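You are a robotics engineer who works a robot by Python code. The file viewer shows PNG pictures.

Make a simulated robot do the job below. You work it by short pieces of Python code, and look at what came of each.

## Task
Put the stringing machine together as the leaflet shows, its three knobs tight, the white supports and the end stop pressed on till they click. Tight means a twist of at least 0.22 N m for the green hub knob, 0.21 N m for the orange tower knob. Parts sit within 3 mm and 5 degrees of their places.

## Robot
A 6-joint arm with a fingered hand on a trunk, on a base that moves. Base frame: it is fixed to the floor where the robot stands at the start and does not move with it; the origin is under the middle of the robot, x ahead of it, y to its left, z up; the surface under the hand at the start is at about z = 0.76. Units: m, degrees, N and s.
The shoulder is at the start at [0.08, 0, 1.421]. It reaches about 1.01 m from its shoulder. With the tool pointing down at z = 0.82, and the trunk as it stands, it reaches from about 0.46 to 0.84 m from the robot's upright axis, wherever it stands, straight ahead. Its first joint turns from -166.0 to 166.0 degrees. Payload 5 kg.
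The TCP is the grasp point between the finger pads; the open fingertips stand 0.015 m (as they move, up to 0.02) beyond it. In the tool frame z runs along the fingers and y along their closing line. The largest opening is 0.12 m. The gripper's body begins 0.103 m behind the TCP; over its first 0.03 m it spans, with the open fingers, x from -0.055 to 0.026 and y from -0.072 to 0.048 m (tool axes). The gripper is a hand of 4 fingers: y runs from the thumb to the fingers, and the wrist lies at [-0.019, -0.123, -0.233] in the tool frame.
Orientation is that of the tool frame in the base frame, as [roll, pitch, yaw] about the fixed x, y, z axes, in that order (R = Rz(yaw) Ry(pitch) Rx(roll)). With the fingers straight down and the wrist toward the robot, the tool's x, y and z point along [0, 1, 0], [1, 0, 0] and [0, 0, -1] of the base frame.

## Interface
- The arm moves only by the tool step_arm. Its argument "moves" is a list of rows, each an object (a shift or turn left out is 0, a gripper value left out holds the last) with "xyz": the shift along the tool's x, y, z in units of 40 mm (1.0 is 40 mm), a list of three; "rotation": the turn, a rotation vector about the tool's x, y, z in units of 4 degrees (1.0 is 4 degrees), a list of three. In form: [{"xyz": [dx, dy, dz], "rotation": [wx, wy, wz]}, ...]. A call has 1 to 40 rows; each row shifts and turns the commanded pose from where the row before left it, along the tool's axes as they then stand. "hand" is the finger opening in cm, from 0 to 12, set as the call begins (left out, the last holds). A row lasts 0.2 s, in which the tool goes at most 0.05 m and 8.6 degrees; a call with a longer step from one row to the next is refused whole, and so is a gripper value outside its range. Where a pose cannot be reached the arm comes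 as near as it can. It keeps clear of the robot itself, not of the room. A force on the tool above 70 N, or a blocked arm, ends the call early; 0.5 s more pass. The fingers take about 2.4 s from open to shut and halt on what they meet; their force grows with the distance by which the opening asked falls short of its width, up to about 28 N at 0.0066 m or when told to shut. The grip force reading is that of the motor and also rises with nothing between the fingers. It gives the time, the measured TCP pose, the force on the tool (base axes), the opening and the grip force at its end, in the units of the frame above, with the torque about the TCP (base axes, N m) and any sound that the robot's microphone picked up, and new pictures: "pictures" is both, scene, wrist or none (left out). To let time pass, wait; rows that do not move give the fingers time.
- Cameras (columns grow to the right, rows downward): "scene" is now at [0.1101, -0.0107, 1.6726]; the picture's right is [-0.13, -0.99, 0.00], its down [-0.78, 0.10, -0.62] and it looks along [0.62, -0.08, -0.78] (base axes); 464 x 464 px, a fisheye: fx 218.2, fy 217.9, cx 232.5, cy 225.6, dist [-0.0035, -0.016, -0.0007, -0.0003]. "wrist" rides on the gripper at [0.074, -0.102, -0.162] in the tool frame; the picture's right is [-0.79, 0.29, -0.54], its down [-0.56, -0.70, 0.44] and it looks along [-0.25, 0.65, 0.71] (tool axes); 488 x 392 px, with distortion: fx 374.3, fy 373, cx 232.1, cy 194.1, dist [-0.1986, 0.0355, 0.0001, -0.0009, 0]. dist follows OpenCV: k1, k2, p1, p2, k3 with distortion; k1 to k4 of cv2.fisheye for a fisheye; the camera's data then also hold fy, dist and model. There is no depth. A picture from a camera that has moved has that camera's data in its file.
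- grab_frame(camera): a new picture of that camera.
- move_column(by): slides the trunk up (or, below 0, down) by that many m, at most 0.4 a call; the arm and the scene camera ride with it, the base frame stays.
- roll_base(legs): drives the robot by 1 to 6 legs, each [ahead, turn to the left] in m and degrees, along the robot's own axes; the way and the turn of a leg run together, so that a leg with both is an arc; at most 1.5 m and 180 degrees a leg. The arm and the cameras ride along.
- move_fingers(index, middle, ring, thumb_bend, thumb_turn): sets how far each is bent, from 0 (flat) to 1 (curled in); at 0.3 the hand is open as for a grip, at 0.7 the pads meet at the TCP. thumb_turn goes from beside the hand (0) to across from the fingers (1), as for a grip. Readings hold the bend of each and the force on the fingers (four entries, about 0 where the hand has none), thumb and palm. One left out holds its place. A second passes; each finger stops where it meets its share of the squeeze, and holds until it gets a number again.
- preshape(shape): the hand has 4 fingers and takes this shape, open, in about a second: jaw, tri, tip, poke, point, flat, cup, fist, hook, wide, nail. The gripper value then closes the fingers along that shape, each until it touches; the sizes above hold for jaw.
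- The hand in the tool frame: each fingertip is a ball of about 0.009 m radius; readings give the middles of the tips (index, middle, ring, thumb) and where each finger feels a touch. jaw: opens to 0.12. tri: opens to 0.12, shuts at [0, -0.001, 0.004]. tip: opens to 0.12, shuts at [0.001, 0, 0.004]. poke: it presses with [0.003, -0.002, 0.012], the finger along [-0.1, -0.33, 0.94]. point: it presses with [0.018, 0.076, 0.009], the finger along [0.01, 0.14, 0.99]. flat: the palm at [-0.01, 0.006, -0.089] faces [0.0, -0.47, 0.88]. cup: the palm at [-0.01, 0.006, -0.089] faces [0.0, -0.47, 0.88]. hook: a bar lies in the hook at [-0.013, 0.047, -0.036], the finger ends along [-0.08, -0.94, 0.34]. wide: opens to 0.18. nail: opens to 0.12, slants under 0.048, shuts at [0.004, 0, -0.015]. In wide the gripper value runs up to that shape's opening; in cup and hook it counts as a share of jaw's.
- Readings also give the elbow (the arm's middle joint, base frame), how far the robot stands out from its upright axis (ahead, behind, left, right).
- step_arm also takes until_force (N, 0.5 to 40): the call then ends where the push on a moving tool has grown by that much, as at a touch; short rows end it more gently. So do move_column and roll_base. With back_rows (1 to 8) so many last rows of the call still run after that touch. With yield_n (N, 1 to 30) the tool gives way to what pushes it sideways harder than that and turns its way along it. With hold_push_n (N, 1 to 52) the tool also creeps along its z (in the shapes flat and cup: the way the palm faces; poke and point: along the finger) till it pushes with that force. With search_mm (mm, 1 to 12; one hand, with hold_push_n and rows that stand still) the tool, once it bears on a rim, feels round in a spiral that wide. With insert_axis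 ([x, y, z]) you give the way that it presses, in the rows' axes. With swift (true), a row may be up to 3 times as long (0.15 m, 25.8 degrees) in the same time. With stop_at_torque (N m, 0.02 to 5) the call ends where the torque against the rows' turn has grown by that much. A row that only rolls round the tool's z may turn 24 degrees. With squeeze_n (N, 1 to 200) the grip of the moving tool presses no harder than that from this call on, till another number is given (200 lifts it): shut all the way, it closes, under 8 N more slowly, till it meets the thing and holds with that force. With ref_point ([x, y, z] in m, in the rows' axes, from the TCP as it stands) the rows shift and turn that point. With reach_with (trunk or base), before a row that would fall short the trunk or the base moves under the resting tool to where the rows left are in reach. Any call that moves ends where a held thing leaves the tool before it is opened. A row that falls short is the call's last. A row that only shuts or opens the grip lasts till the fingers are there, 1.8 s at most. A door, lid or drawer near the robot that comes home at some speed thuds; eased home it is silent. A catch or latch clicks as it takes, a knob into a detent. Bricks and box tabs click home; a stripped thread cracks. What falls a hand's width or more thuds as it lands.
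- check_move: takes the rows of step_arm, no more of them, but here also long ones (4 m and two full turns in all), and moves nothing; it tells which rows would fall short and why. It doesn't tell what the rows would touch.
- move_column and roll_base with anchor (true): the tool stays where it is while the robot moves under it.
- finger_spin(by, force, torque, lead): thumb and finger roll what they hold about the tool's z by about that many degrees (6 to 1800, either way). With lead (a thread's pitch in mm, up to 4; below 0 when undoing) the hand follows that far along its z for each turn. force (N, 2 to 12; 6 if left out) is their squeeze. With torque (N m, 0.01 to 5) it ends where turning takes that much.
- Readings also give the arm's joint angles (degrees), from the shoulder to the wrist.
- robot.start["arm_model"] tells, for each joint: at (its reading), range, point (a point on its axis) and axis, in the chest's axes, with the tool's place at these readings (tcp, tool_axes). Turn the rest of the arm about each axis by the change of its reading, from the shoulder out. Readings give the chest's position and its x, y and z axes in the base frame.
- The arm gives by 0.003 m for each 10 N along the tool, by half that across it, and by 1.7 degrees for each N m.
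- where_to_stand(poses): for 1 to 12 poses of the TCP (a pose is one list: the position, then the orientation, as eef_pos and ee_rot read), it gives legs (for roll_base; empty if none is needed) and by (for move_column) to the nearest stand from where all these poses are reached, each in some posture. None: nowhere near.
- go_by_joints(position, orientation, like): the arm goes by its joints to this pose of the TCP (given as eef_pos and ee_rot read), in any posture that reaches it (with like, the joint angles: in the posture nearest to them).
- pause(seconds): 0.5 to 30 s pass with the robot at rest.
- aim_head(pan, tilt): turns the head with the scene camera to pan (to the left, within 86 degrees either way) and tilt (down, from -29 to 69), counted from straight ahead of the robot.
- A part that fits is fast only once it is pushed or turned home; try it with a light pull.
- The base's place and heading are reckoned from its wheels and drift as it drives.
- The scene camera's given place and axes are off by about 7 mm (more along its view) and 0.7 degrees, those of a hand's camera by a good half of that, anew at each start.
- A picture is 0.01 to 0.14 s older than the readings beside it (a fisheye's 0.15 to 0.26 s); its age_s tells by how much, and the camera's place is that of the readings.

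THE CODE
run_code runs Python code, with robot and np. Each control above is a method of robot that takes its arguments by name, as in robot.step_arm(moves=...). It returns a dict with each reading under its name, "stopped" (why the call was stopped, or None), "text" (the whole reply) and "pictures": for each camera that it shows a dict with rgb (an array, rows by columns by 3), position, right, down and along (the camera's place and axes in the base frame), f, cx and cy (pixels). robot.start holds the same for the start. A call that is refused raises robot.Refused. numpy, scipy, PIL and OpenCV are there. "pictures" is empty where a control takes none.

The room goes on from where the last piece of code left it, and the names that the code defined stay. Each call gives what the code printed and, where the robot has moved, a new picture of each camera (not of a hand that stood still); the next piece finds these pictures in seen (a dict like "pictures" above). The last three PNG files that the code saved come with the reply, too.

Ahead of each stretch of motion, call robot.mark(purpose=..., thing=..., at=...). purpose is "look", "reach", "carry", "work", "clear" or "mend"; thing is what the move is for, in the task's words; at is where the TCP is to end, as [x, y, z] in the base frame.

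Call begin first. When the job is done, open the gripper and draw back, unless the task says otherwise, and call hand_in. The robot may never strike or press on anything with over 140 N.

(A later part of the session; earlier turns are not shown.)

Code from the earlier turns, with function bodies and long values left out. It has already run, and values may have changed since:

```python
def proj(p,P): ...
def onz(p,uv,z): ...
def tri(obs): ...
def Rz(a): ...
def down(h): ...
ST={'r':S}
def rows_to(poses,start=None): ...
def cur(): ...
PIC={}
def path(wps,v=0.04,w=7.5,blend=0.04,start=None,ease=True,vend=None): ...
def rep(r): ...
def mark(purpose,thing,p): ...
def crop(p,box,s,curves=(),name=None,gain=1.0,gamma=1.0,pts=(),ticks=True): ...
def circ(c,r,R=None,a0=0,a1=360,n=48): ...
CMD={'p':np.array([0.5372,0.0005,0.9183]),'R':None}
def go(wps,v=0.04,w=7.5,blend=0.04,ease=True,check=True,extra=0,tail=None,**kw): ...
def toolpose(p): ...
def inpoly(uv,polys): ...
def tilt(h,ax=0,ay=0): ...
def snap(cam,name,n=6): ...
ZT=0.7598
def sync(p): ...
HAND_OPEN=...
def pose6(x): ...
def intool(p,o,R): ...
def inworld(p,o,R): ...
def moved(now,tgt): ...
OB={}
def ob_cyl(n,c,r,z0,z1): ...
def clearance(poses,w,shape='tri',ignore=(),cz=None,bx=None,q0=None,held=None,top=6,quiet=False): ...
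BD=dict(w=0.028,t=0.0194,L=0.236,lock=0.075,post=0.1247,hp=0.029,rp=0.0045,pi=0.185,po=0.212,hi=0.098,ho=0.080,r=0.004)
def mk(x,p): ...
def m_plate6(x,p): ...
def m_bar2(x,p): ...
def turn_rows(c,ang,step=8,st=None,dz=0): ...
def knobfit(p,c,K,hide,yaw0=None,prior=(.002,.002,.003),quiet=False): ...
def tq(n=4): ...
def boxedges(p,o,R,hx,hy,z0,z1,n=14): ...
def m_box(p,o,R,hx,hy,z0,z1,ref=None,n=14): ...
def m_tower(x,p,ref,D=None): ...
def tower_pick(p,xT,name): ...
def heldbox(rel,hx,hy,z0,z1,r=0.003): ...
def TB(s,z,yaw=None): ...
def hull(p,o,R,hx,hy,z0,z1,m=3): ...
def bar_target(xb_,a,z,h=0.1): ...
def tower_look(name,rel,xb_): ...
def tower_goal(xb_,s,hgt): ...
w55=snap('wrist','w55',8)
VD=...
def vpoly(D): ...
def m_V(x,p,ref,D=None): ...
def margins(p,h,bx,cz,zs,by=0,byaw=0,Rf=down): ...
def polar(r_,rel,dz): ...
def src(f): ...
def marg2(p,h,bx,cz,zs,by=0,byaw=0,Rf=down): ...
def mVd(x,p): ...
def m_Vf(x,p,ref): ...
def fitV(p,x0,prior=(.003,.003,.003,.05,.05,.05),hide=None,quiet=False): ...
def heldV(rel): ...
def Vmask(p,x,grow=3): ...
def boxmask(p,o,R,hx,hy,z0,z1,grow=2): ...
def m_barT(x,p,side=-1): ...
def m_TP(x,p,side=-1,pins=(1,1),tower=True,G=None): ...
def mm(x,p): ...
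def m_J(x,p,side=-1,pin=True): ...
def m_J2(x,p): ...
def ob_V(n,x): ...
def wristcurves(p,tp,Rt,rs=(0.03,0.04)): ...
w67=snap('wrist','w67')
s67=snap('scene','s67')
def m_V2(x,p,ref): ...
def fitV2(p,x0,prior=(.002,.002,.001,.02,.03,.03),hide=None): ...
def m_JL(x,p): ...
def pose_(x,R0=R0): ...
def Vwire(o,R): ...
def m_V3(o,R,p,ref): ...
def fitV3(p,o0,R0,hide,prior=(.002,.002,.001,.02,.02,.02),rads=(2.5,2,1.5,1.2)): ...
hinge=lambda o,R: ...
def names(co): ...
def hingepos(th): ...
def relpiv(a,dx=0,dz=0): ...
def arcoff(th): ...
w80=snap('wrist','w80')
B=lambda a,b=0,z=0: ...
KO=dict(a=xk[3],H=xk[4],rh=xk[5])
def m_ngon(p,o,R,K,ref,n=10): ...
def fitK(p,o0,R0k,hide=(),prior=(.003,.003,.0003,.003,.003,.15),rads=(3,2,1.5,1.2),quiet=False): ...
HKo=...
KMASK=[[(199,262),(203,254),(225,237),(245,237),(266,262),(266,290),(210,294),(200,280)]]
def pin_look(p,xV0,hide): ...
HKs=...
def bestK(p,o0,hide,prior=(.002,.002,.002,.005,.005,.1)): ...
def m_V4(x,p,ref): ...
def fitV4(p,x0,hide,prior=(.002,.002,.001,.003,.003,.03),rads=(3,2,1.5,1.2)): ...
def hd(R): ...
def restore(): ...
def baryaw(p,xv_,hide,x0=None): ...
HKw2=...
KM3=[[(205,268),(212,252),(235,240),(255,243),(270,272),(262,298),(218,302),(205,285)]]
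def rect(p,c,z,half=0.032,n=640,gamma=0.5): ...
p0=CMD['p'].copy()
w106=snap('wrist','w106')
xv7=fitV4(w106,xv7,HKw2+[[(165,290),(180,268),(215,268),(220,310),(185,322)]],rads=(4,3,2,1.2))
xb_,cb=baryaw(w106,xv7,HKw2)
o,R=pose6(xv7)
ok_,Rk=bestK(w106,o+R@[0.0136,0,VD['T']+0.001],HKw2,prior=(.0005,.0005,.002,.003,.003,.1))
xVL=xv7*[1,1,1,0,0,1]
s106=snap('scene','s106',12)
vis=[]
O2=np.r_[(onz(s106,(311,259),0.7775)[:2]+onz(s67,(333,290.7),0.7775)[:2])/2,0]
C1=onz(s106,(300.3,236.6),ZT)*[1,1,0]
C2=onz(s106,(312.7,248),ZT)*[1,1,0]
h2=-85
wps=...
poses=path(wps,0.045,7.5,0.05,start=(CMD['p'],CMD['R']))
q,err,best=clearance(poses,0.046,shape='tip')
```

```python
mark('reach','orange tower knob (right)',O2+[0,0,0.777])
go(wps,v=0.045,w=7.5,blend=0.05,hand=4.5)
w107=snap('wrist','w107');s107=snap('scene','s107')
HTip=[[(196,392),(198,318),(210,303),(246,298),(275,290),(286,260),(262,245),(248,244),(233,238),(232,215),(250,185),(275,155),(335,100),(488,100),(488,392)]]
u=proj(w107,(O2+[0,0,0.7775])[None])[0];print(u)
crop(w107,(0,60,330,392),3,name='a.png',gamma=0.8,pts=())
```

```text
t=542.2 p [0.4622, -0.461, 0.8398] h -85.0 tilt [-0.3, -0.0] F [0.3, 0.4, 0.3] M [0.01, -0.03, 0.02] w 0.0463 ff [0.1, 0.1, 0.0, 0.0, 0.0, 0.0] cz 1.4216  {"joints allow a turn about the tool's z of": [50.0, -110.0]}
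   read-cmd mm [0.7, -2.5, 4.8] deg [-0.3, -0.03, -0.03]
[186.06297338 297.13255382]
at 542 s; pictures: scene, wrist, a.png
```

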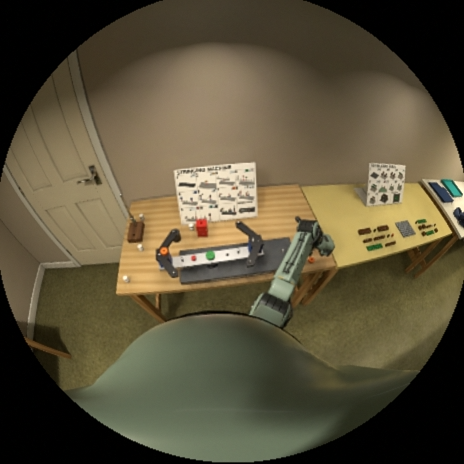

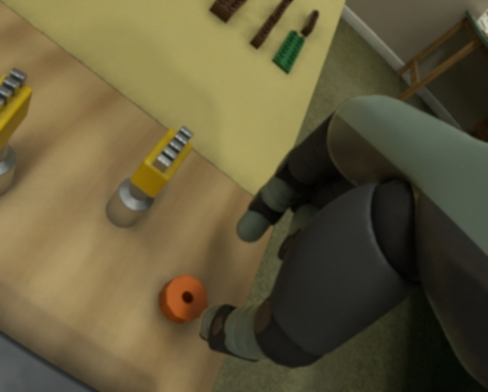

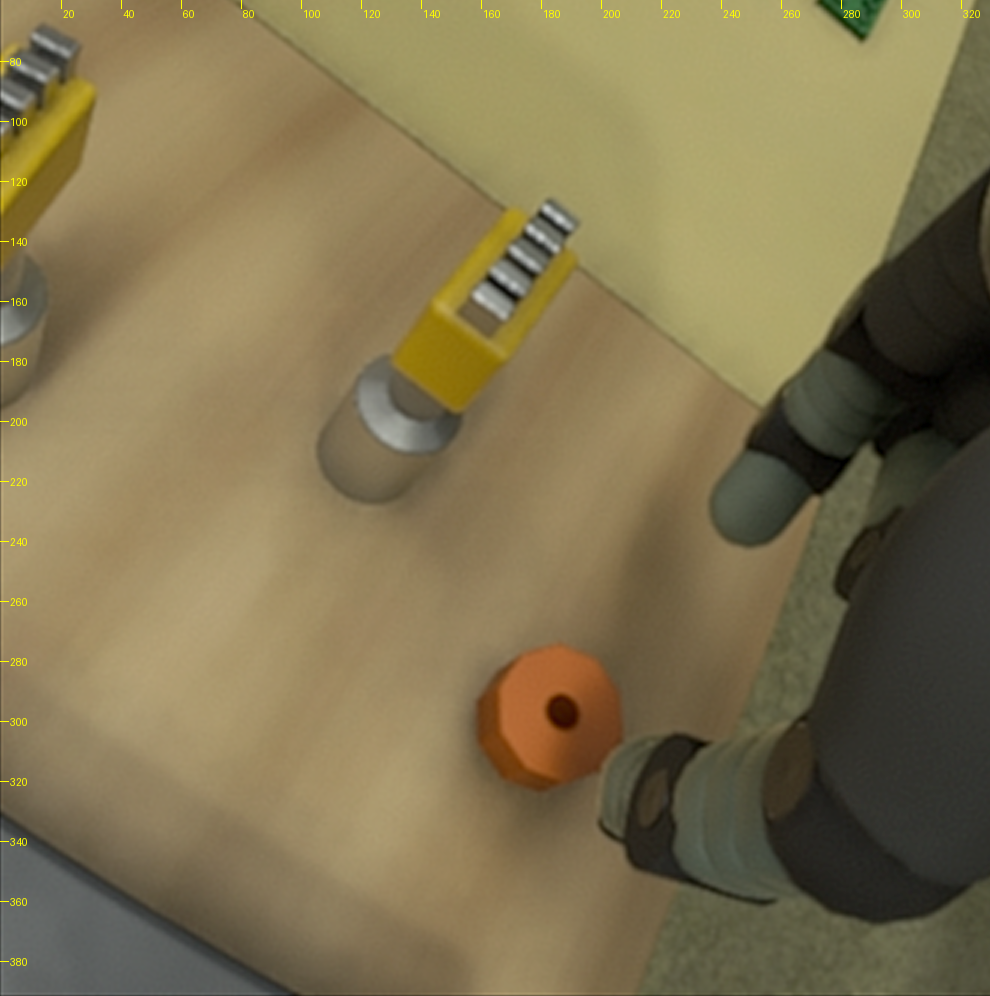

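```python
ok_,Rk=bestK(w107,O2+[0,0,ZT],HTip,prior=(.003,.003,.0003,.003,.003,.1))
fl=np.degrees(np.arctan2(Rk[1,0],Rk[0,0]));hk=-88+((fl+88+18)%36-18);print(hk)
sync(w107)
G=np.r_[ok_[:2],0];Rg=tilt(hk,-0.4,0)
go([(G+[0,0,0.805],Rg),(G+[0,0,0.7783],Rg)],v=0.01,w=4,blend=0.01,hand=4.3)
w108=snap('wrist','w108')
ok_,Rk=fitK(w108,ok_,Rk,HTip);rl=intool(w108,ok_,Rk);print(rl[0].round(4))
tp,Rt=toolpose(w108);corr=Rt@(rl[0]-[0.0005,-0.0003,0.0182]);print(corr)
assert np.linalg.norm(corr)<0.004
go([(CMD['p']+corr,None)],ease=False,extra=5,hand=0,squeeze_n=10)
assert 0.026<ST['r']['width']<0.033
del OB['orange2']
w109=snap('wrist','w109')
ok_,Rk=fitK(w109,ok_,Rk,HKo,prior=(.002,.002,.0004,.005,.005,.1));relK=intool(w109,ok_,Rk);print(relK[0].round(4),relK[1][:,2].round(3))
crop(w109,(170,200,300,340),6,m_ngon(w109,ok_,Rk,KO,(ok_,Rk)),name='a.png',gamma=0.7)
```

```text
knob [ 0.4609 -0.459   0.7599] flats 31.4 score 77
-76.55046807763678
t=544.2 p [0.462, -0.4576, 0.7792] h -76.7 tilt [-0.2, 0.4] F [-0.6, 0.1, 0.0] M [-0.03, 0.02, 0.03] w 0.0448 ff [0.1, 0.0, 0.1, 0.0, 0.0, 0.1] cz 1.4216  {"joints allow a turn about the tool's z of": [40.0, -90.0]}
   read-cmd mm [1.1, 1.5, 0.9] deg [0.2, 0.46, -0.18]
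fit [0.0004, 0.0, 0.0, 0.0002, 0.0006, 0.0072] sd(e-3) [0.1, 0.2, 0.25, 2.79, 2.84, 19.06] n 97 med px 0.13
[-0.0003  0.0008  0.0188]
[-0.00047568 -0.0012796  -0.00058352]
t=545.9 p [0.4615, -0.4587, 0.7778] h -76.7 tilt [-0.2, 0.4] F [0.5, 0.0, 0.4] M [-0.02, -0.01, -0.01] w 0.0304 ff [7.4, 0.0, 0.0, 0.0, 7.3, 0.1] cz 1.4216  {'mean force': [-0.01, 0.06, 0.39], 'touch': [[0.0023, 0.0178, 0.0046], None, None, [0.0028, -0.0145, 0.0027]], "joints allow a turn about the tool's z of": [40.0, -90.0]}
   read-cmd mm [0.8, 1.1, -0.2] deg [0.14, 0.32, -0.13]
fit [0.0006, -0.0026, 0.0004, 0.004, -0.0001, 0.0144] sd(e-3) [0.14, 0.27, 0.32, 4.36, 4.47, 22.7] n 75 med px 0.15
[0.0005 0.0025 0.0172] [-0.005  0.007 -1.   ]
at 546 s; pictures: scene, wrist, a.png
```

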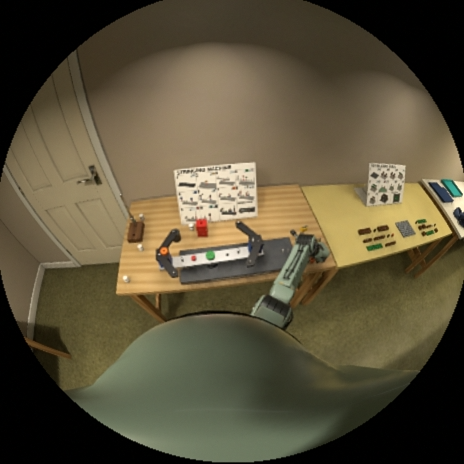

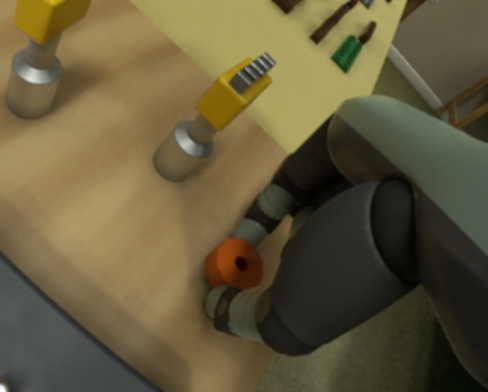

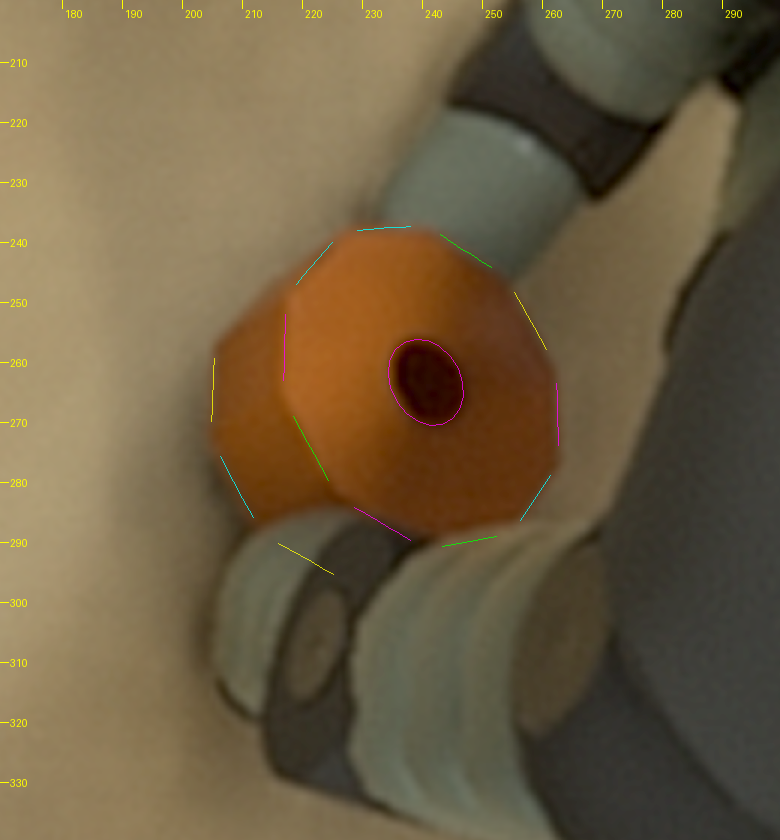

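```python
sync(w109)
o,R=pose6(xb_);PR=(o+R@[0,-BD['pi'],0.1])*[1,1,0];print(PR)
xVR=np.r_[(o+R@[0,-0.1984,0.1])[:2],0.9138,0,0,xb_[5]+np.radians(90.8)];ob_V('VR',xVR)
relK0=(np.array([0.0005,0.0015,0.0176]),np.diag([1.,-1,-1])@Rz(0))
relK=(relK[0],relK[1])
pt,Rt=PR+[0,0,0.963]-down(15)@relK[0],tilt(15,-0.4,0)
mark('carry','orange tower knob (right)',pt-[0,0,0.03])
p0=CMD['p'].copy()
wps=[(p0+[0,0.005,0.11],down(-72)),(np.array([0.48,-0.32,0.985]),down(-30)),(pt,Rt)]
poses=path(wps,0.04,7.5,0.04,start=(CMD['p'],CMD['R']))
q,err,best=clearance(poses,0.03,shape='tip',held=heldbox(relK,0.016,0.016,0,0.018),ignore=('table',));assert err<1e-3 and min(v[0] for v in best.values())>0.008
go(wps,v=0.04,w=7.5,blend=0.04)
w110=snap('wrist','w110');s110=snap('scene','s110')
ok_,Rk=fitK(w110,*inworld(w110,*relK),HKo,prior=(.0015,.0015,.0002,.005,.005,.05));relK=intool(w110,ok_,Rk);print(relK[0].round(4),relK[1][:,2].round(3))
for a in(-2,0,2):
    x_=xVR.copy();x_[5]+=np.radians(a);xv=fitV4(w110,x_,HKo+KMASK,prior=(.003,.003,.001,.003,.003,.03),rads=(4,3,2,1.2))
xb2,cb=baryaw(w110,xv,HKo+KMASK,xb_)
crop(w110,(90,150,310,392),4,m_ngon(w110,ok_,Rk,KO,(ok_,Rk))+m_V4(xv,w110,pose6(xv))+cb,name='a.png',gamma=0.7)
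crop(w110,(160,245,240,325),12,name='b.png',gamma=0.55)
```

```text
[ 0.50979736 -0.15913884  0.        ]
ik err 0.0000 elbow x 0.22 q [27.0, 18.0, 107.0, 24.0, -95.0, -33.0] min margin 20 step 8 | clamp2-finger 19mm@0, pin_iR-HELD 20mm@16, VRc-HELD 35mm@16, VRw-1-HELD 35mm@16, VRw1-HELD 35mm@16, pin_oR-HELD 38mm@15
t=549.9 p [0.5055, -0.1587, 0.9781] h 15.4 tilt [-0.1, -0.5] F [-0.6, 0.3, 0.5] M [0.02, -0.01, 0.0] w 0.0308 ff [3.3, 0.0, 0.1, 0.0, 3.4, 0.1] cz 1.4216  {'touch': [[0.003, 0.018, 0.0044], None, None, [0.0003, -0.014, 0.0025]], "joints allow a turn about the tool's z of": [110.0, -50.0]}
   read-cmd mm [-2.0, 1.5, -2.1] deg [-0.17, -0.15, 0.37]
fit [-0.0009, 0.0003, 0.0003, -0.0021, -0.0005, -0.0076] sd(e-3) [0.17, 0.1, 0.18, 4.24, 3.84, 17.11] n 70 med px 0.16
[0.001  0.0017 0.0169] [-0.003  0.007 -1.   ]
V [ 0.5124 -0.1741  0.912 ] [-5.000e-02 -2.500e-01  9.463e+01] inner hole [ 0.5112 -0.1605  0.9228]
V [ 0.5134 -0.1744  0.9111] [-6.000e-02 -3.700e-01  9.486e+01] inner hole [ 0.5121 -0.1609  0.9218]
V [ 0.5134 -0.1744  0.9111] [-6.000e-02 -3.700e-01  9.486e+01] inner hole [ 0.5121 -0.1609  0.9218]
bar [0.4998 0.0245 0.8233] [-0.19 -0.04  3.39] pin [ 0.5106 -0.1596  0.924 ]
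at 550 s; pictures: scene, wrist, a.png, b.png
```

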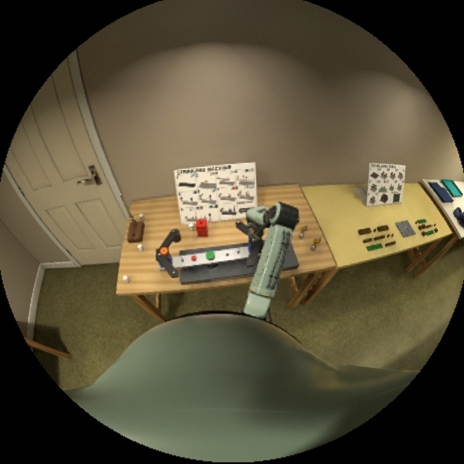

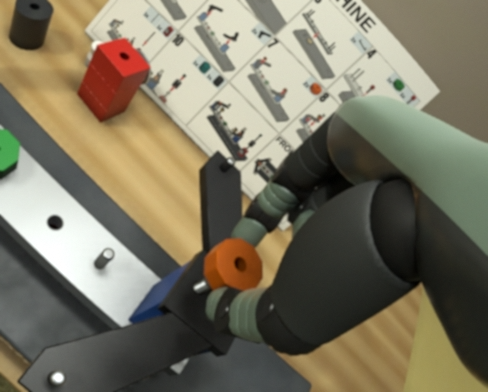

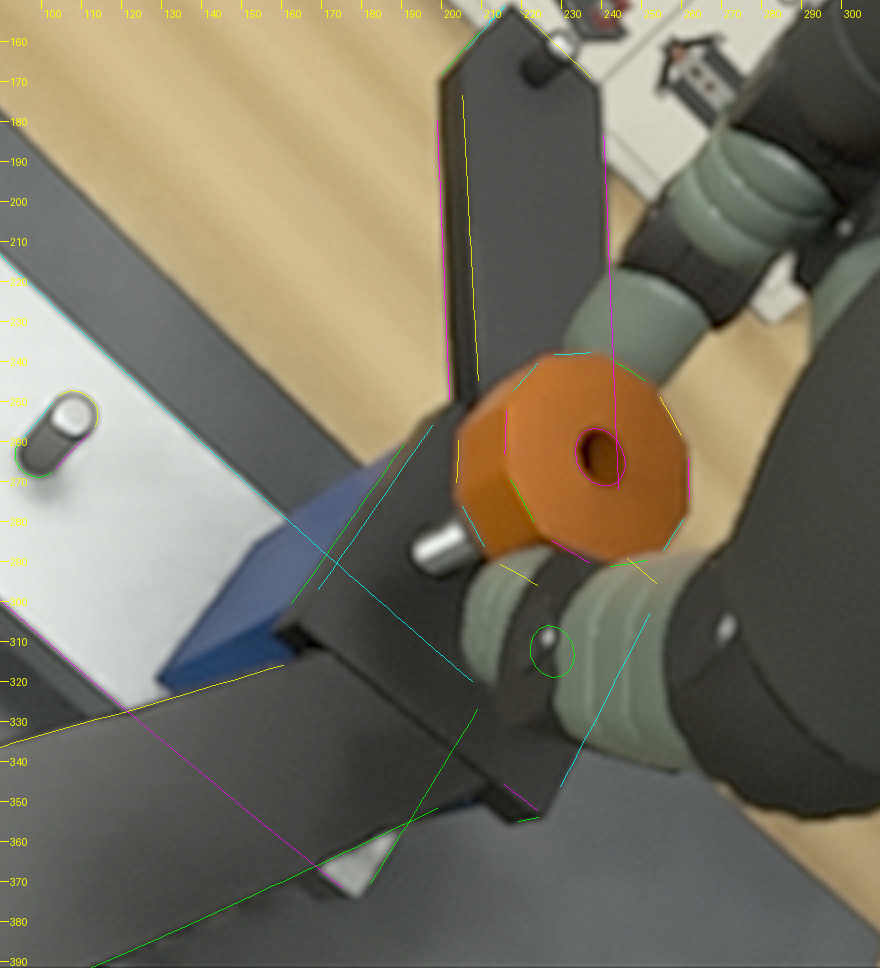

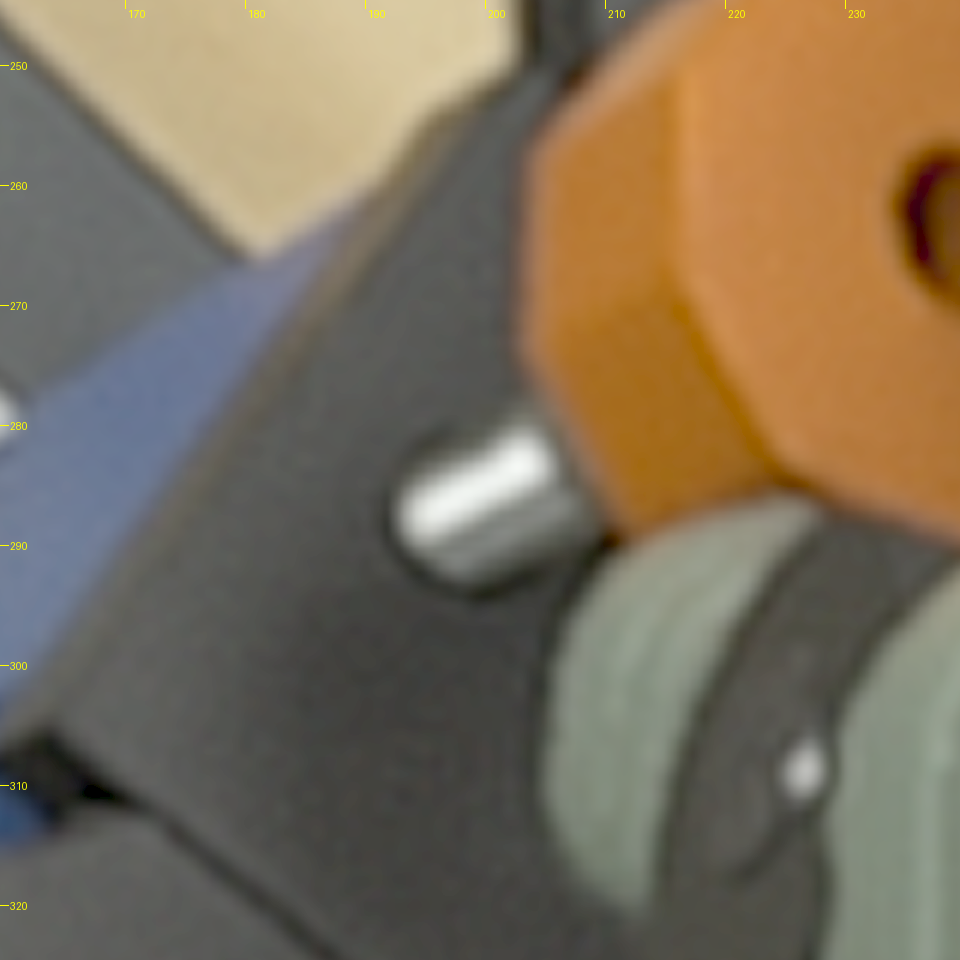

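```python
pc=onz(w110,(198.3,287.4),0.9238);print('pin',pc.round(4),'knob',ok_.round(4))
sync(w110)
pa,Ra=moved((ok_,Rk),(np.r_[pc[:2],0.9455],Rk))
go([(pa+[0,0,0.004],Ra),(pa,Ra)],v=0.007,blend=0.002,squeeze_n=12,hand=0)
w111=snap('wrist','w111')
ok_,Rk=fitK(w111,*inworld(w111,*relK),HKo,prior=(.001,.001,.0001,.005,.005,.03));relK=intool(w111,ok_,Rk);print(relK[0].round(4))
xv2=fitV4(w111,xv,HKo+KMASK,prior=(.002,.002,.0004,.001,.001,.005))
pc2=pc+(xv2[:3]-xv[:3])
print('knob',ok_.round(4),'pin',pc2.round(4))
crop(w111,(150,210,280,340),7,m_V4(xv2,w111,pose6(xv))+m_ngon(w111,ok_,Rk,KO,(ok_,Rk))+[circ(pc2,0.004)],name='a.png',gamma=0.55)
```

```text
pin [ 0.5111 -0.1599  0.9238] knob [ 0.5075 -0.1576  0.9619]
t=551.1 p [0.5111, -0.1613, 0.963] h 15.4 tilt [-0.1, -0.5] F [0.1, -0.4, 0.5] M [-0.03, -0.0, -0.04] w 0.0307 ff [3.9, 0.0, 0.1, 0.0, 4.0, 0.1] cz 1.4216  {'touch': [[0.0022, 0.0177, 0.0038], None, None, [0.0024, -0.0146, 0.003]], "joints allow a turn about the tool's z of": [110.0, -60.0]}
   read-cmd mm [1.5, -0.0, 0.6] deg [-0.05, -0.06, 0.1]
fit [0.0001, 0.0001, 0.0001, -0.0017, -0.0007, -0.0168] sd(e-3) [0.11, 0.09, 0.1, 4.24, 3.78, 15.65] n 69 med px 0.14
[0.001  0.0018 0.0169]
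V [ 0.5138 -0.1739  0.9112] [-6.000e-02 -4.500e-01  9.489e+01] inner hole [ 0.5125 -0.1604  0.9219]
knob [ 0.512  -0.1601  0.9455] pin [ 0.5115 -0.1594  0.924 ]
at 551 s; pictures: scene, wrist, a.png
```

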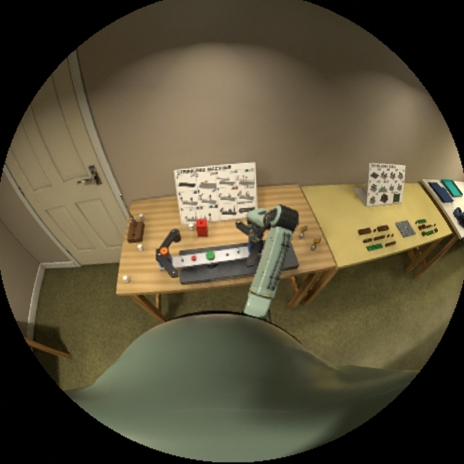

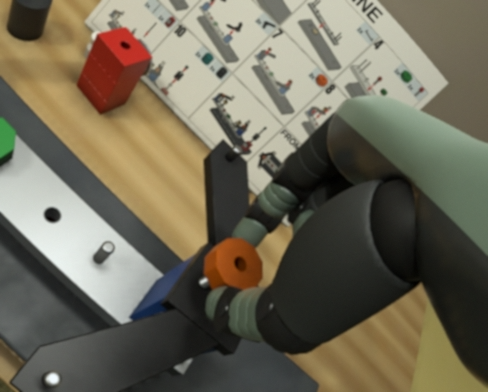

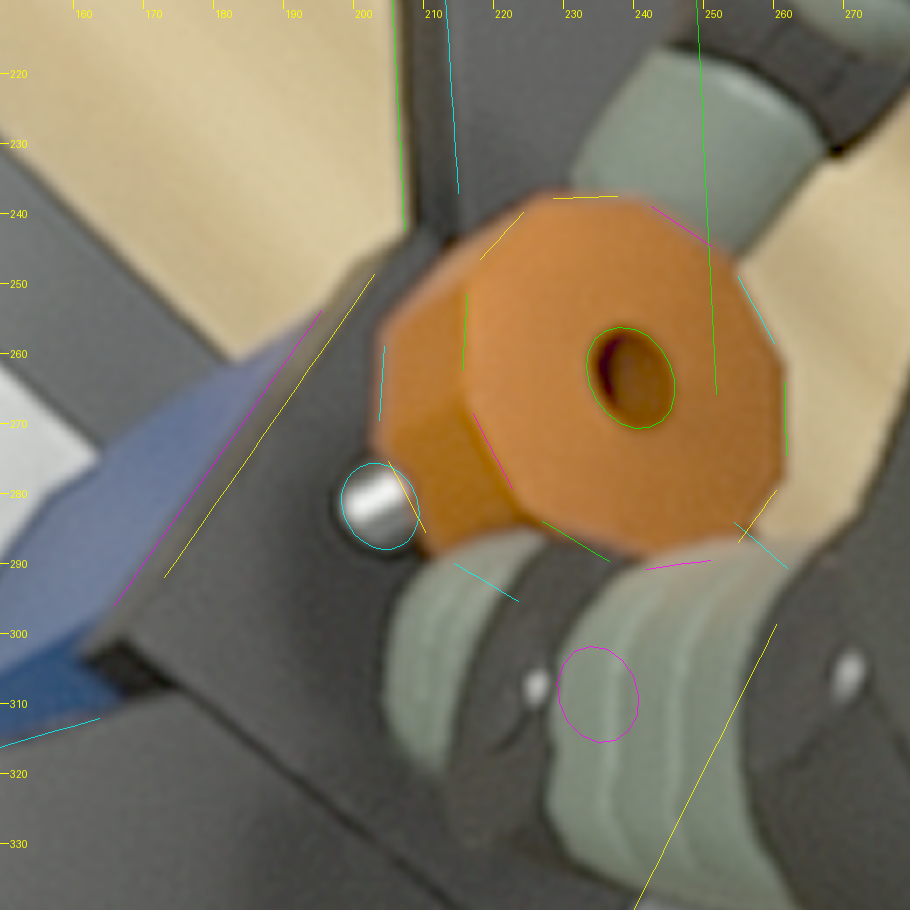

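```python
sync(w111)
pa=CMD['p']+[-0.0004,0.0006,0]
r=go([(pa+[0,0,-0.002],None),(pa+[0,0,-0.019],None)],v=0.002,ease=False,blend=0.0005,until_force=2.8)
mark('work','orange tower knob (right)',np.r_[pc2[:2],0.942])
p,R=cur();cK=p+R@relK[0]
poses=turn_rows(cK,-24,step=4)
rows=[{'xyz':[0,0,0]}]*2+rows_to(poses,(CMD['p'],CMD['R']))
r=rep(robot.step_arm(moves=rows,hold_push_n=3));CMD['p'],CMD['R']=cur()
w112=snap('wrist','w112')
ok_,Rk=fitK(w112,*inworld(w112,*relK),HKo,prior=(.001,.001,.001,.03,.03,.05));print(ok_.round(4),Rk[:,2].round(3),intool(w112,ok_,Rk)[0].round(4))
crop(w112,(150,210,280,340),7,m_ngon(w112,ok_,Rk,KO,(ok_,Rk)),name='a.png',gamma=0.55)
```

```text
t=552.7 p [0.5088, -0.1602, 0.9576] h 15.3 tilt [-0.1, -0.5] F [0.4, 0.6, 1.9] M [0.02, -0.02, 0.01] w 0.0309 ff [6.1, 0.0, 0.0, 0.1, 6.0, 0.1] cz 1.4216 STOP:stopped in row 5: the force on the tool changed by as much as was asked; the commanded pose now lies on the row's line, as far along as the tool got {'touch': [[0.0021, 0.0179, 0.0049], None, None, [0.0026, -0.0143, 0.003]], "joints allow a turn about the tool's z of": [110.0, -60.0], 'stopped in row 5': "the force on the tool changed by as much as was asked; the commanded pose now lies on the row's line, as far along as the tool got"}
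t=554.8 p [0.5081, -0.1604, 0.9529] h -8.8 tilt [-0.2, -0.7] F [1.3, -1.6, -0.7] M [-0.02, -0.01, -0.01] w 0.0295 ff [4.5, 0.1, 0.0, 0.0, 3.3, 0.1] cz 1.4216  {'touch': [[0.0016, 0.0189, 0.0047], None, None, [0.0025, -0.0131, 0.003]], "joints allow a turn about the tool's z of": [90.0, -80.0]}
fit [-0.0014, 0.0015, 0.0028, -0.0328, 0.0292, -0.018] sd(e-3) [0.26, 0.24, 0.34, 6.92, 7.95, 15.97] n 73 med px 0.16
[ 0.5089 -0.1581  0.939 ] [0.024 0.034 0.999] [0.0023 0.0003 0.0141]
at 555 s; pictures: scene, wrist, a.png
```

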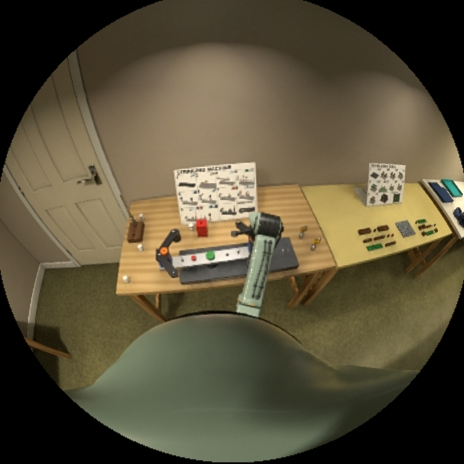

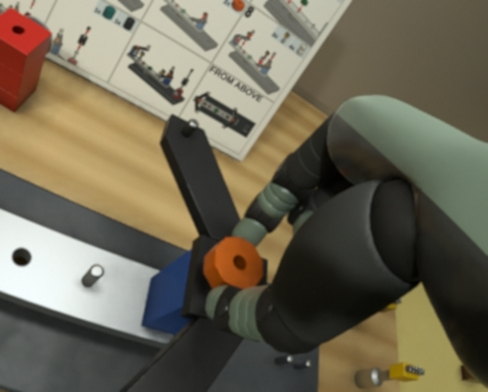

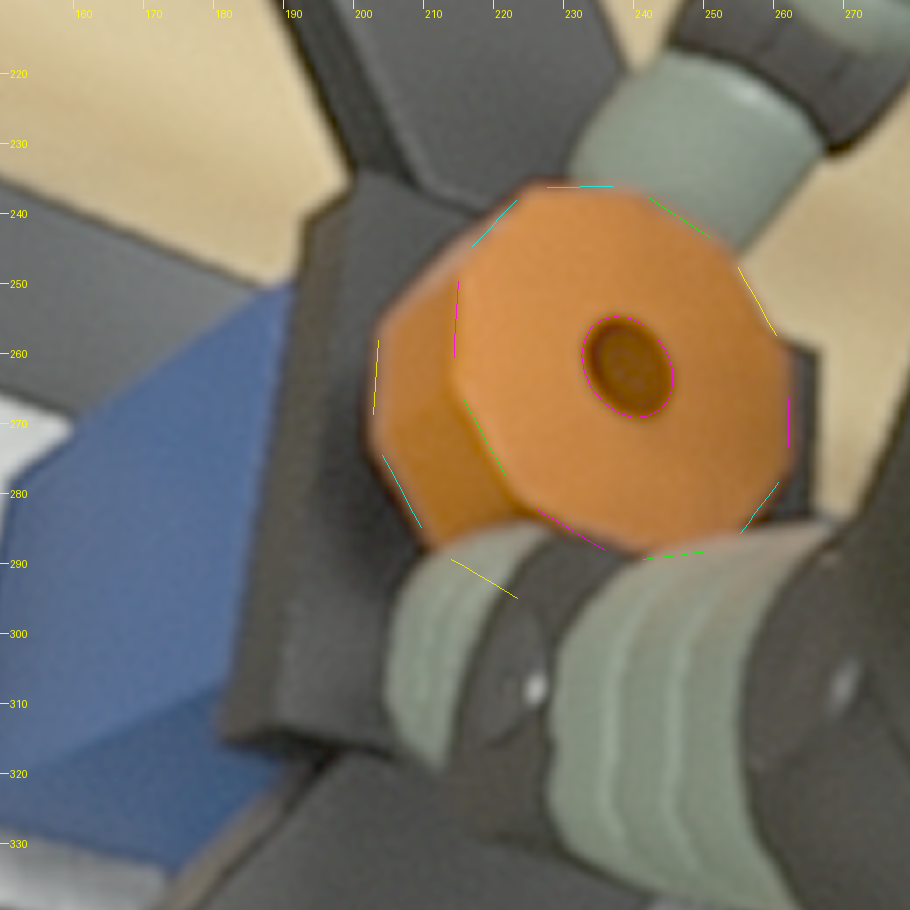

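```python
sync(w112)
pa=CMD['p']+[0.0006,-0.0004,0]
r=go([(pa+[0,0,-0.011],None)],v=0.002,ease=False,until_force=2.8)
p,R=cur();cK=p+R@relK[0]
poses=turn_rows(cK,-12,step=3)
rows=[{'xyz':[0,0,0]}]*1+rows_to(poses,(CMD['p'],CMD['R']))
r=rep(robot.step_arm(moves=rows,hold_push_n=3));CMD['p'],CMD['R']=cur()
w113=snap('wrist','w113')
ok_,Rk=fitK(w113,*inworld(w113,*relK),HKo,prior=(.001,.001,.0004,.005,.005,.05));print(ok_.round(4),Rk[:,2].round(3),intool(w113,ok_,Rk)[0].round(4))
xv3=fitV4(w113,xv2,HKo+KMASK,prior=(.003,.003,.001,.003,.003,.03),rads=(4,3,2,1.2))
crop(w113,(150,210,280,340),7,m_ngon(w113,ok_,Rk,KO,(ok_,Rk))+m_V4(xv3,w113,pose6(xv3)),name='a.png',gamma=0.55)
```

```text
t=556.4 p [0.5072, -0.1596, 0.9464] h -8.7 tilt [-0.3, -0.5] F [1.9, -0.6, 1.8] M [0.02, -0.01, -0.02] w 0.0294 ff [8.4, 0.0, 0.0, 0.1, 7.0, 0.0] cz 1.4215 STOP:stopped in row 6: the force on the tool changed by as much as was asked; the commanded pose now lies on the row's line, as far along as the tool got {'touch': [[0.0015, 0.0189, 0.0044], None, None, [0.0015, -0.0133, 0.0027]], "joints allow a turn about the tool's z of": [90.0, -80.0], 'stopped in row 6': "the force on the tool changed by as much as was asked; the commanded pose now lies on the row's line, as far along as the tool got"}
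t=557.9 p [0.5071, -0.159, 0.9459] h -20.8 tilt [-0.4, -0.1] F [1.3, -0.9, 3.5] M [-0.01, -0.05, 0.05] w 0.0286 ff [10.3, 0.0, 0.0, 0.1, 9.5, 0.1] cz 1.4216  {'touch': [[0.0014, 0.0179, 0.0052], None, None, [0.0013, -0.0122, 0.0034]], "joints allow a turn about the tool's z of": [80.0, -100.0]}
fit [0.0005, 0.0004, 0.0012, -0.005, 0.001, 0.0424] sd(e-3) [0.17, 0.24, 0.31, 4.11, 4.55, 19.34] n 70 med px 0.21
[ 0.51   -0.1592  0.93  ] [0.004 0.007 1.   ] [0.0016 0.0022 0.0157]
V [ 0.5115 -0.1739  0.9112] [-0.18 -0.67 95.02] inner hole [ 0.5102 -0.1603  0.9218]
at 558 s; pictures: scene, wrist, a.png
```

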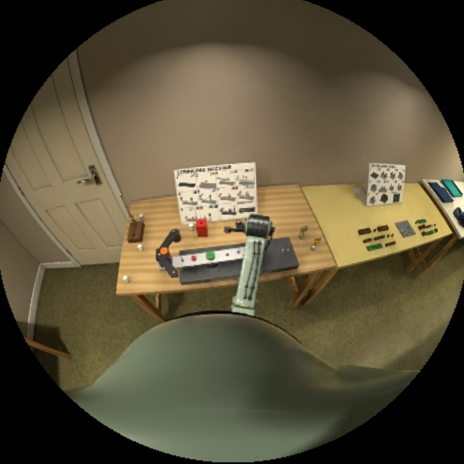

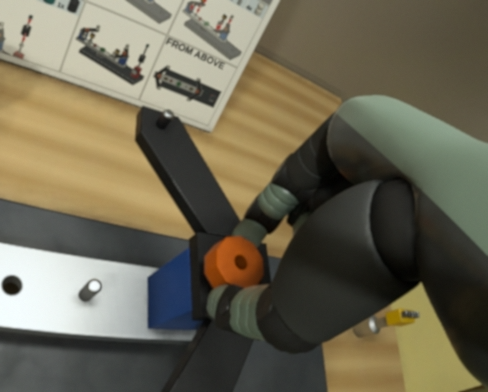

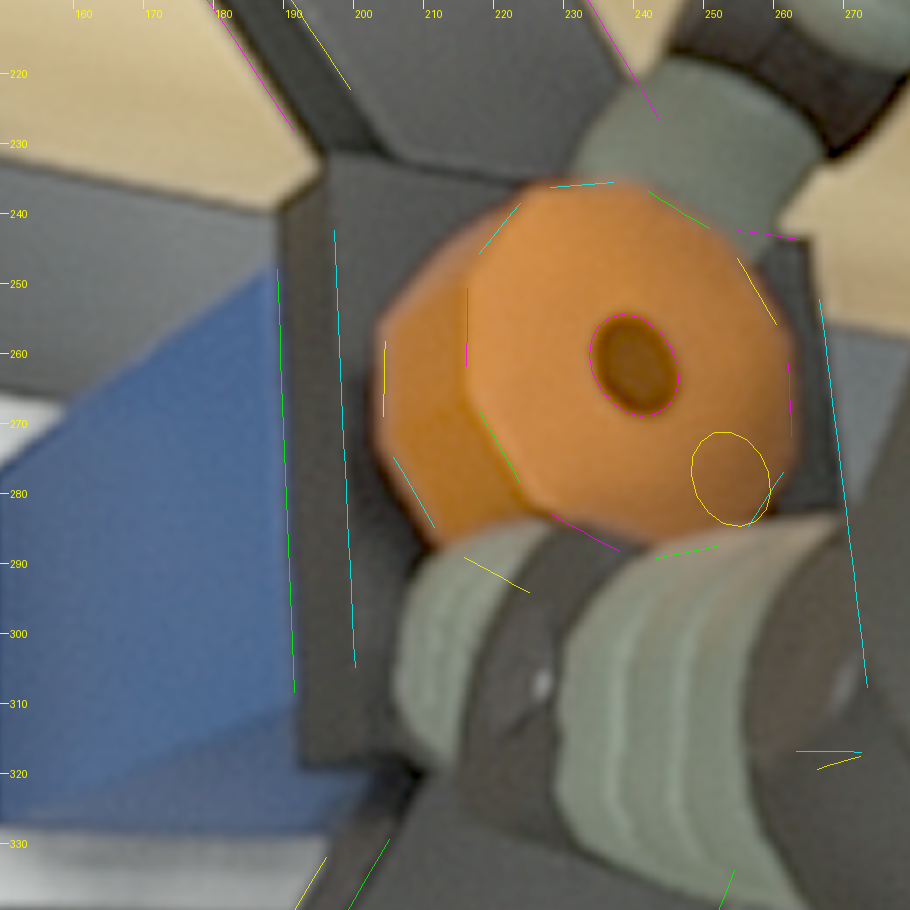

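```python
r=rep(robot.finger_spin(by=120,force=7,torque=0.31,lead=1.0));CMD['p'],CMD['R']=cur()
w114=snap('wrist','w114')
o,R=pose6(xv3)
ok_,Rk=bestK(w114,np.array([0.5100,-0.1592,0.929]),HKs,prior=(.001,.001,.0006,.003,.003,.1));print(intool(w114,ok_,Rk)[0].round(4))
crop(w114,(150,210,280,340),7,m_ngon(w114,ok_,Rk,KO,(ok_,Rk)),name='a.png',gamma=0.55)
```

```text
t=566.8 p [0.5076, -0.1598, 0.9445] h -20.8 tilt [-0.5, -0.1] F [0.0, -0.1, -0.2] M [-0.04, 0.0, -0.01] w 0.0336 ff [0.0, 0.1, 0.0, 0.0, 0.0, 0.0] cz 1.4216  {'fingers rolled': 121.0, 'strokes': 4}
knob [ 0.5097 -0.1584  0.9308] flats 26.2 score 50
[0.0023 0.0017 0.0137]
at 567 s; pictures: scene, wrist, a.png
```

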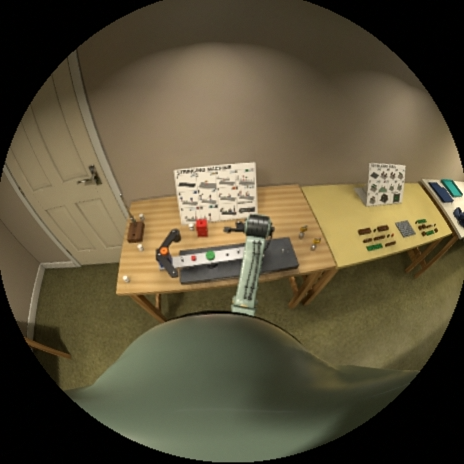

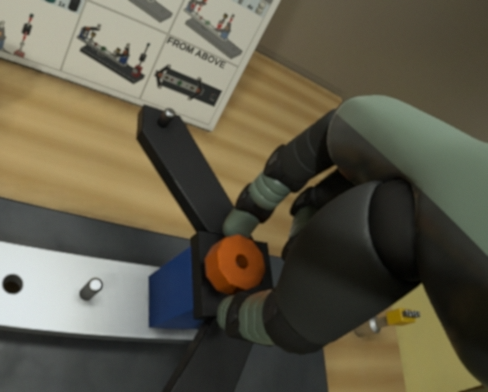

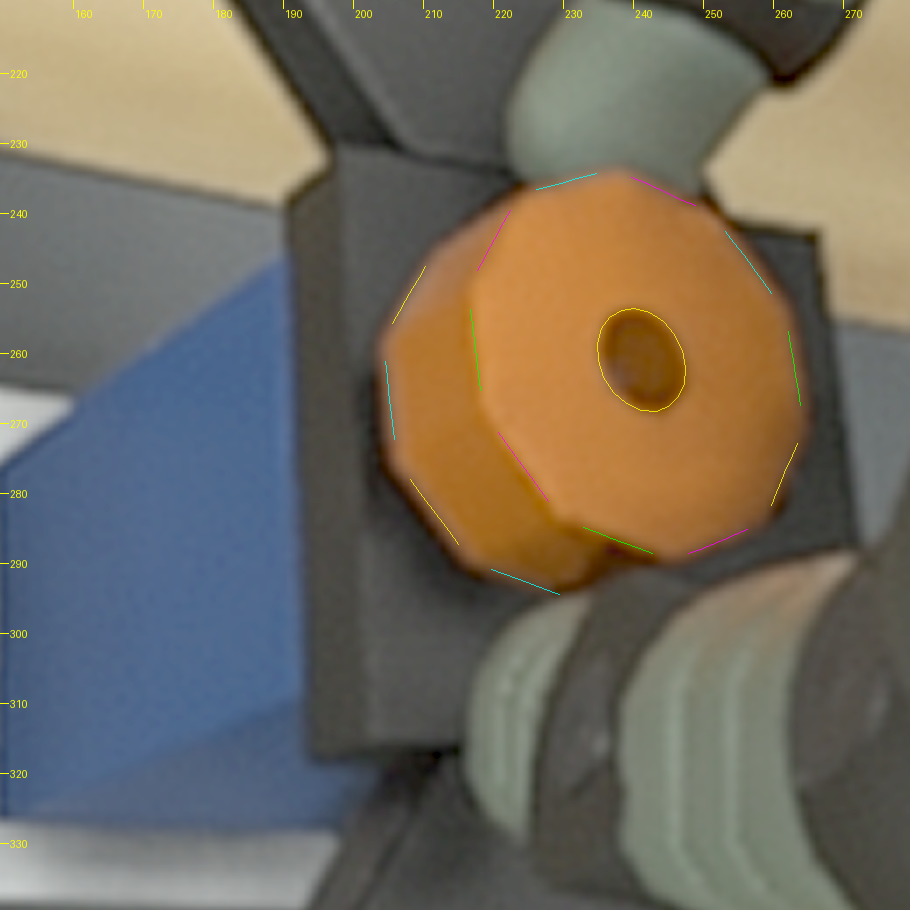

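```python
sync(w114)
tp,Rt=toolpose(w114)
cT=CMD['p']+Rt@[0.0008,0.0028,0]
go([(np.r_[cT[:2],0.9447],tilt(-8,-0.4,0))],w=4.5,ease=False,hand=3.9)
r=rep(robot.finger_spin(by=1150,force=7,torque=0.31,lead=0.5));CMD['p'],CMD['R']=cur()
w115=snap('wrist','w115')
crop(w115,(120,190,300,360),5.5,name='a.png',gamma=0.6)
```

```text
t=567.9 p [0.5118, -0.16, 0.9449] h -7.7 tilt [-0.2, -0.5] F [-0.3, 0.3, -0.1] M [-0.03, 0.02, 0.01] w 0.0371 ff [0.1, 0.0, 0.1, 0.0, 0.0, 0.1] cz 1.4216  {"joints allow a turn about the tool's z of": [90.0, -80.0]}
   read-cmd mm [1.6, -0.0, 0.2] deg [-0.11, -0.09, 0.27]
t=634.6 p [0.5136, -0.1585, 0.9394] h -63.5 tilt [-0.0, -1.7] F [0.4, -0.3, 0.4] M [-0.04, -0.02, -0.01] w 0.0366 ff [0.5, 0.0, 0.0, 0.0, 0.0, 0.0] cz 1.4216 STOP:the twist at the wrist rose to the torque asked for {'mean force': [-0.22, 0.47, 0.67], 'touch': [[0.0049, 0.0284, 0.0148], None, None, None], 'fingers rolled': 1011.0, 'strokes': 26}
at 635 s; pictures: scene, wrist, a.png
```

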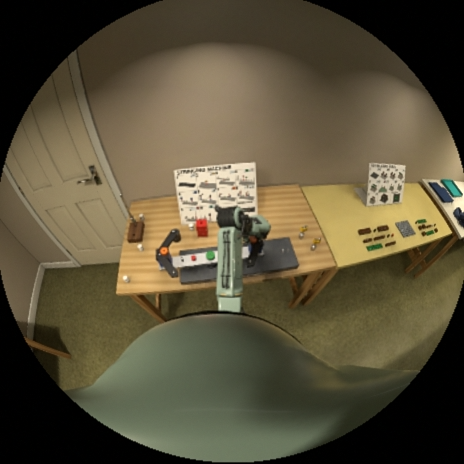

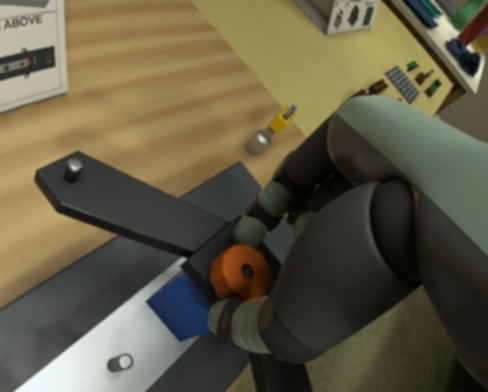

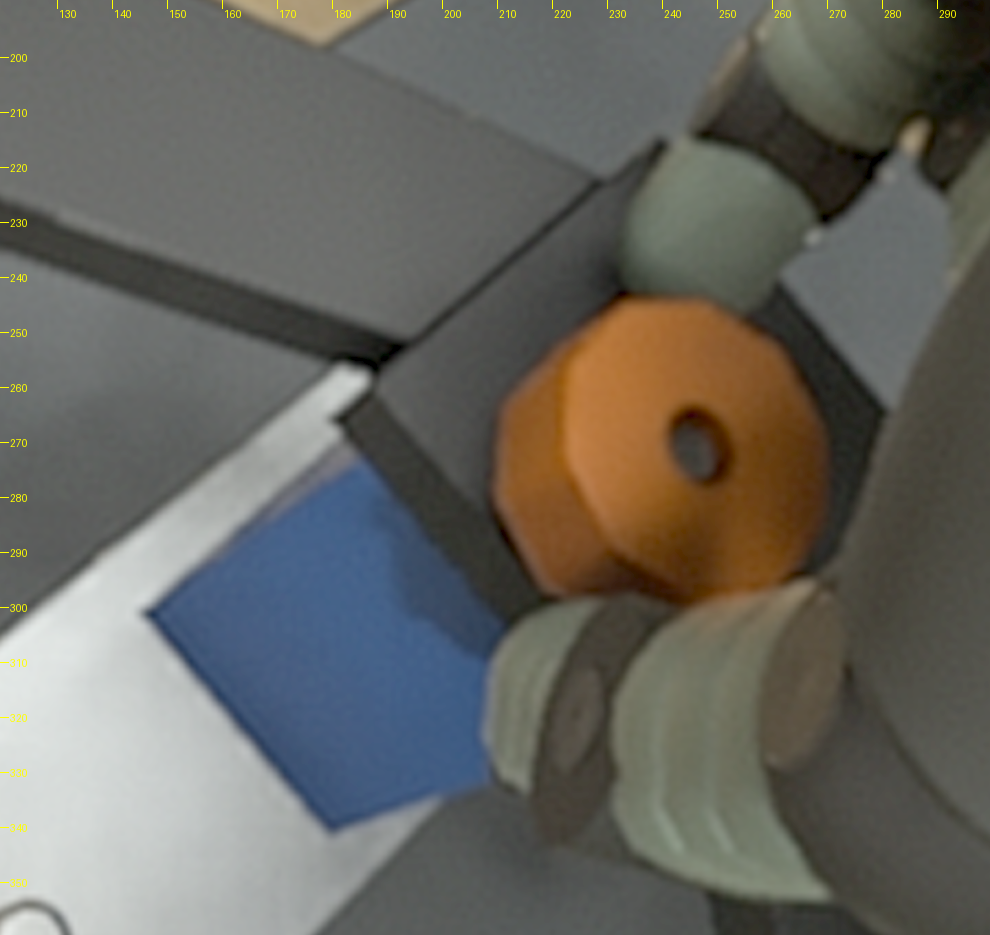

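```python
restore()
for a in(92,95):
    x_=xv3.copy();x_[5]=np.radians(a);x_[3:5]=0;xv4=fitV4(w115,x_,HKw2+KM3,rads=(4,3,2,1.2))
xb3,cb=baryaw(w115,xv4,HKw2+KM3,xb2)
o,R=pose6(xv4);ok_,Rk=bestK(w115,o+R@[0.0136,0,VD['T']+0.001],HKw2,prior=(.0005,.0005,.002,.003,.003,.1))
crop(w115,(20,130,300,392),3.4,m_V4(xv4,w115,pose6(xv4))+cb,name='a.png',gamma=0.6)
crop(w80,(170,130,260,210),10,name='b.png',gamma=1.2)
crop(w67,(215,70,295,140),11,name='c.png',gamma=1.2)
```

```text
V [ 0.5103 -0.1732  0.9127] [-0.18 -0.36 94.17] inner hole [ 0.5092 -0.1596  0.9234]
V [ 0.5103 -0.1732  0.9127] [-0.18 -0.37 94.18] inner hole [ 0.5092 -0.1596  0.9233]
bar [0.4988 0.0257 0.8225] [-0.01 -0.09  3.51] pin [ 0.51   -0.1587  0.9226]
knob [ 0.5102 -0.1581  0.9262] flats 9.1 score 42
at 635 s; pictures: a.png, b.png, c.png
```

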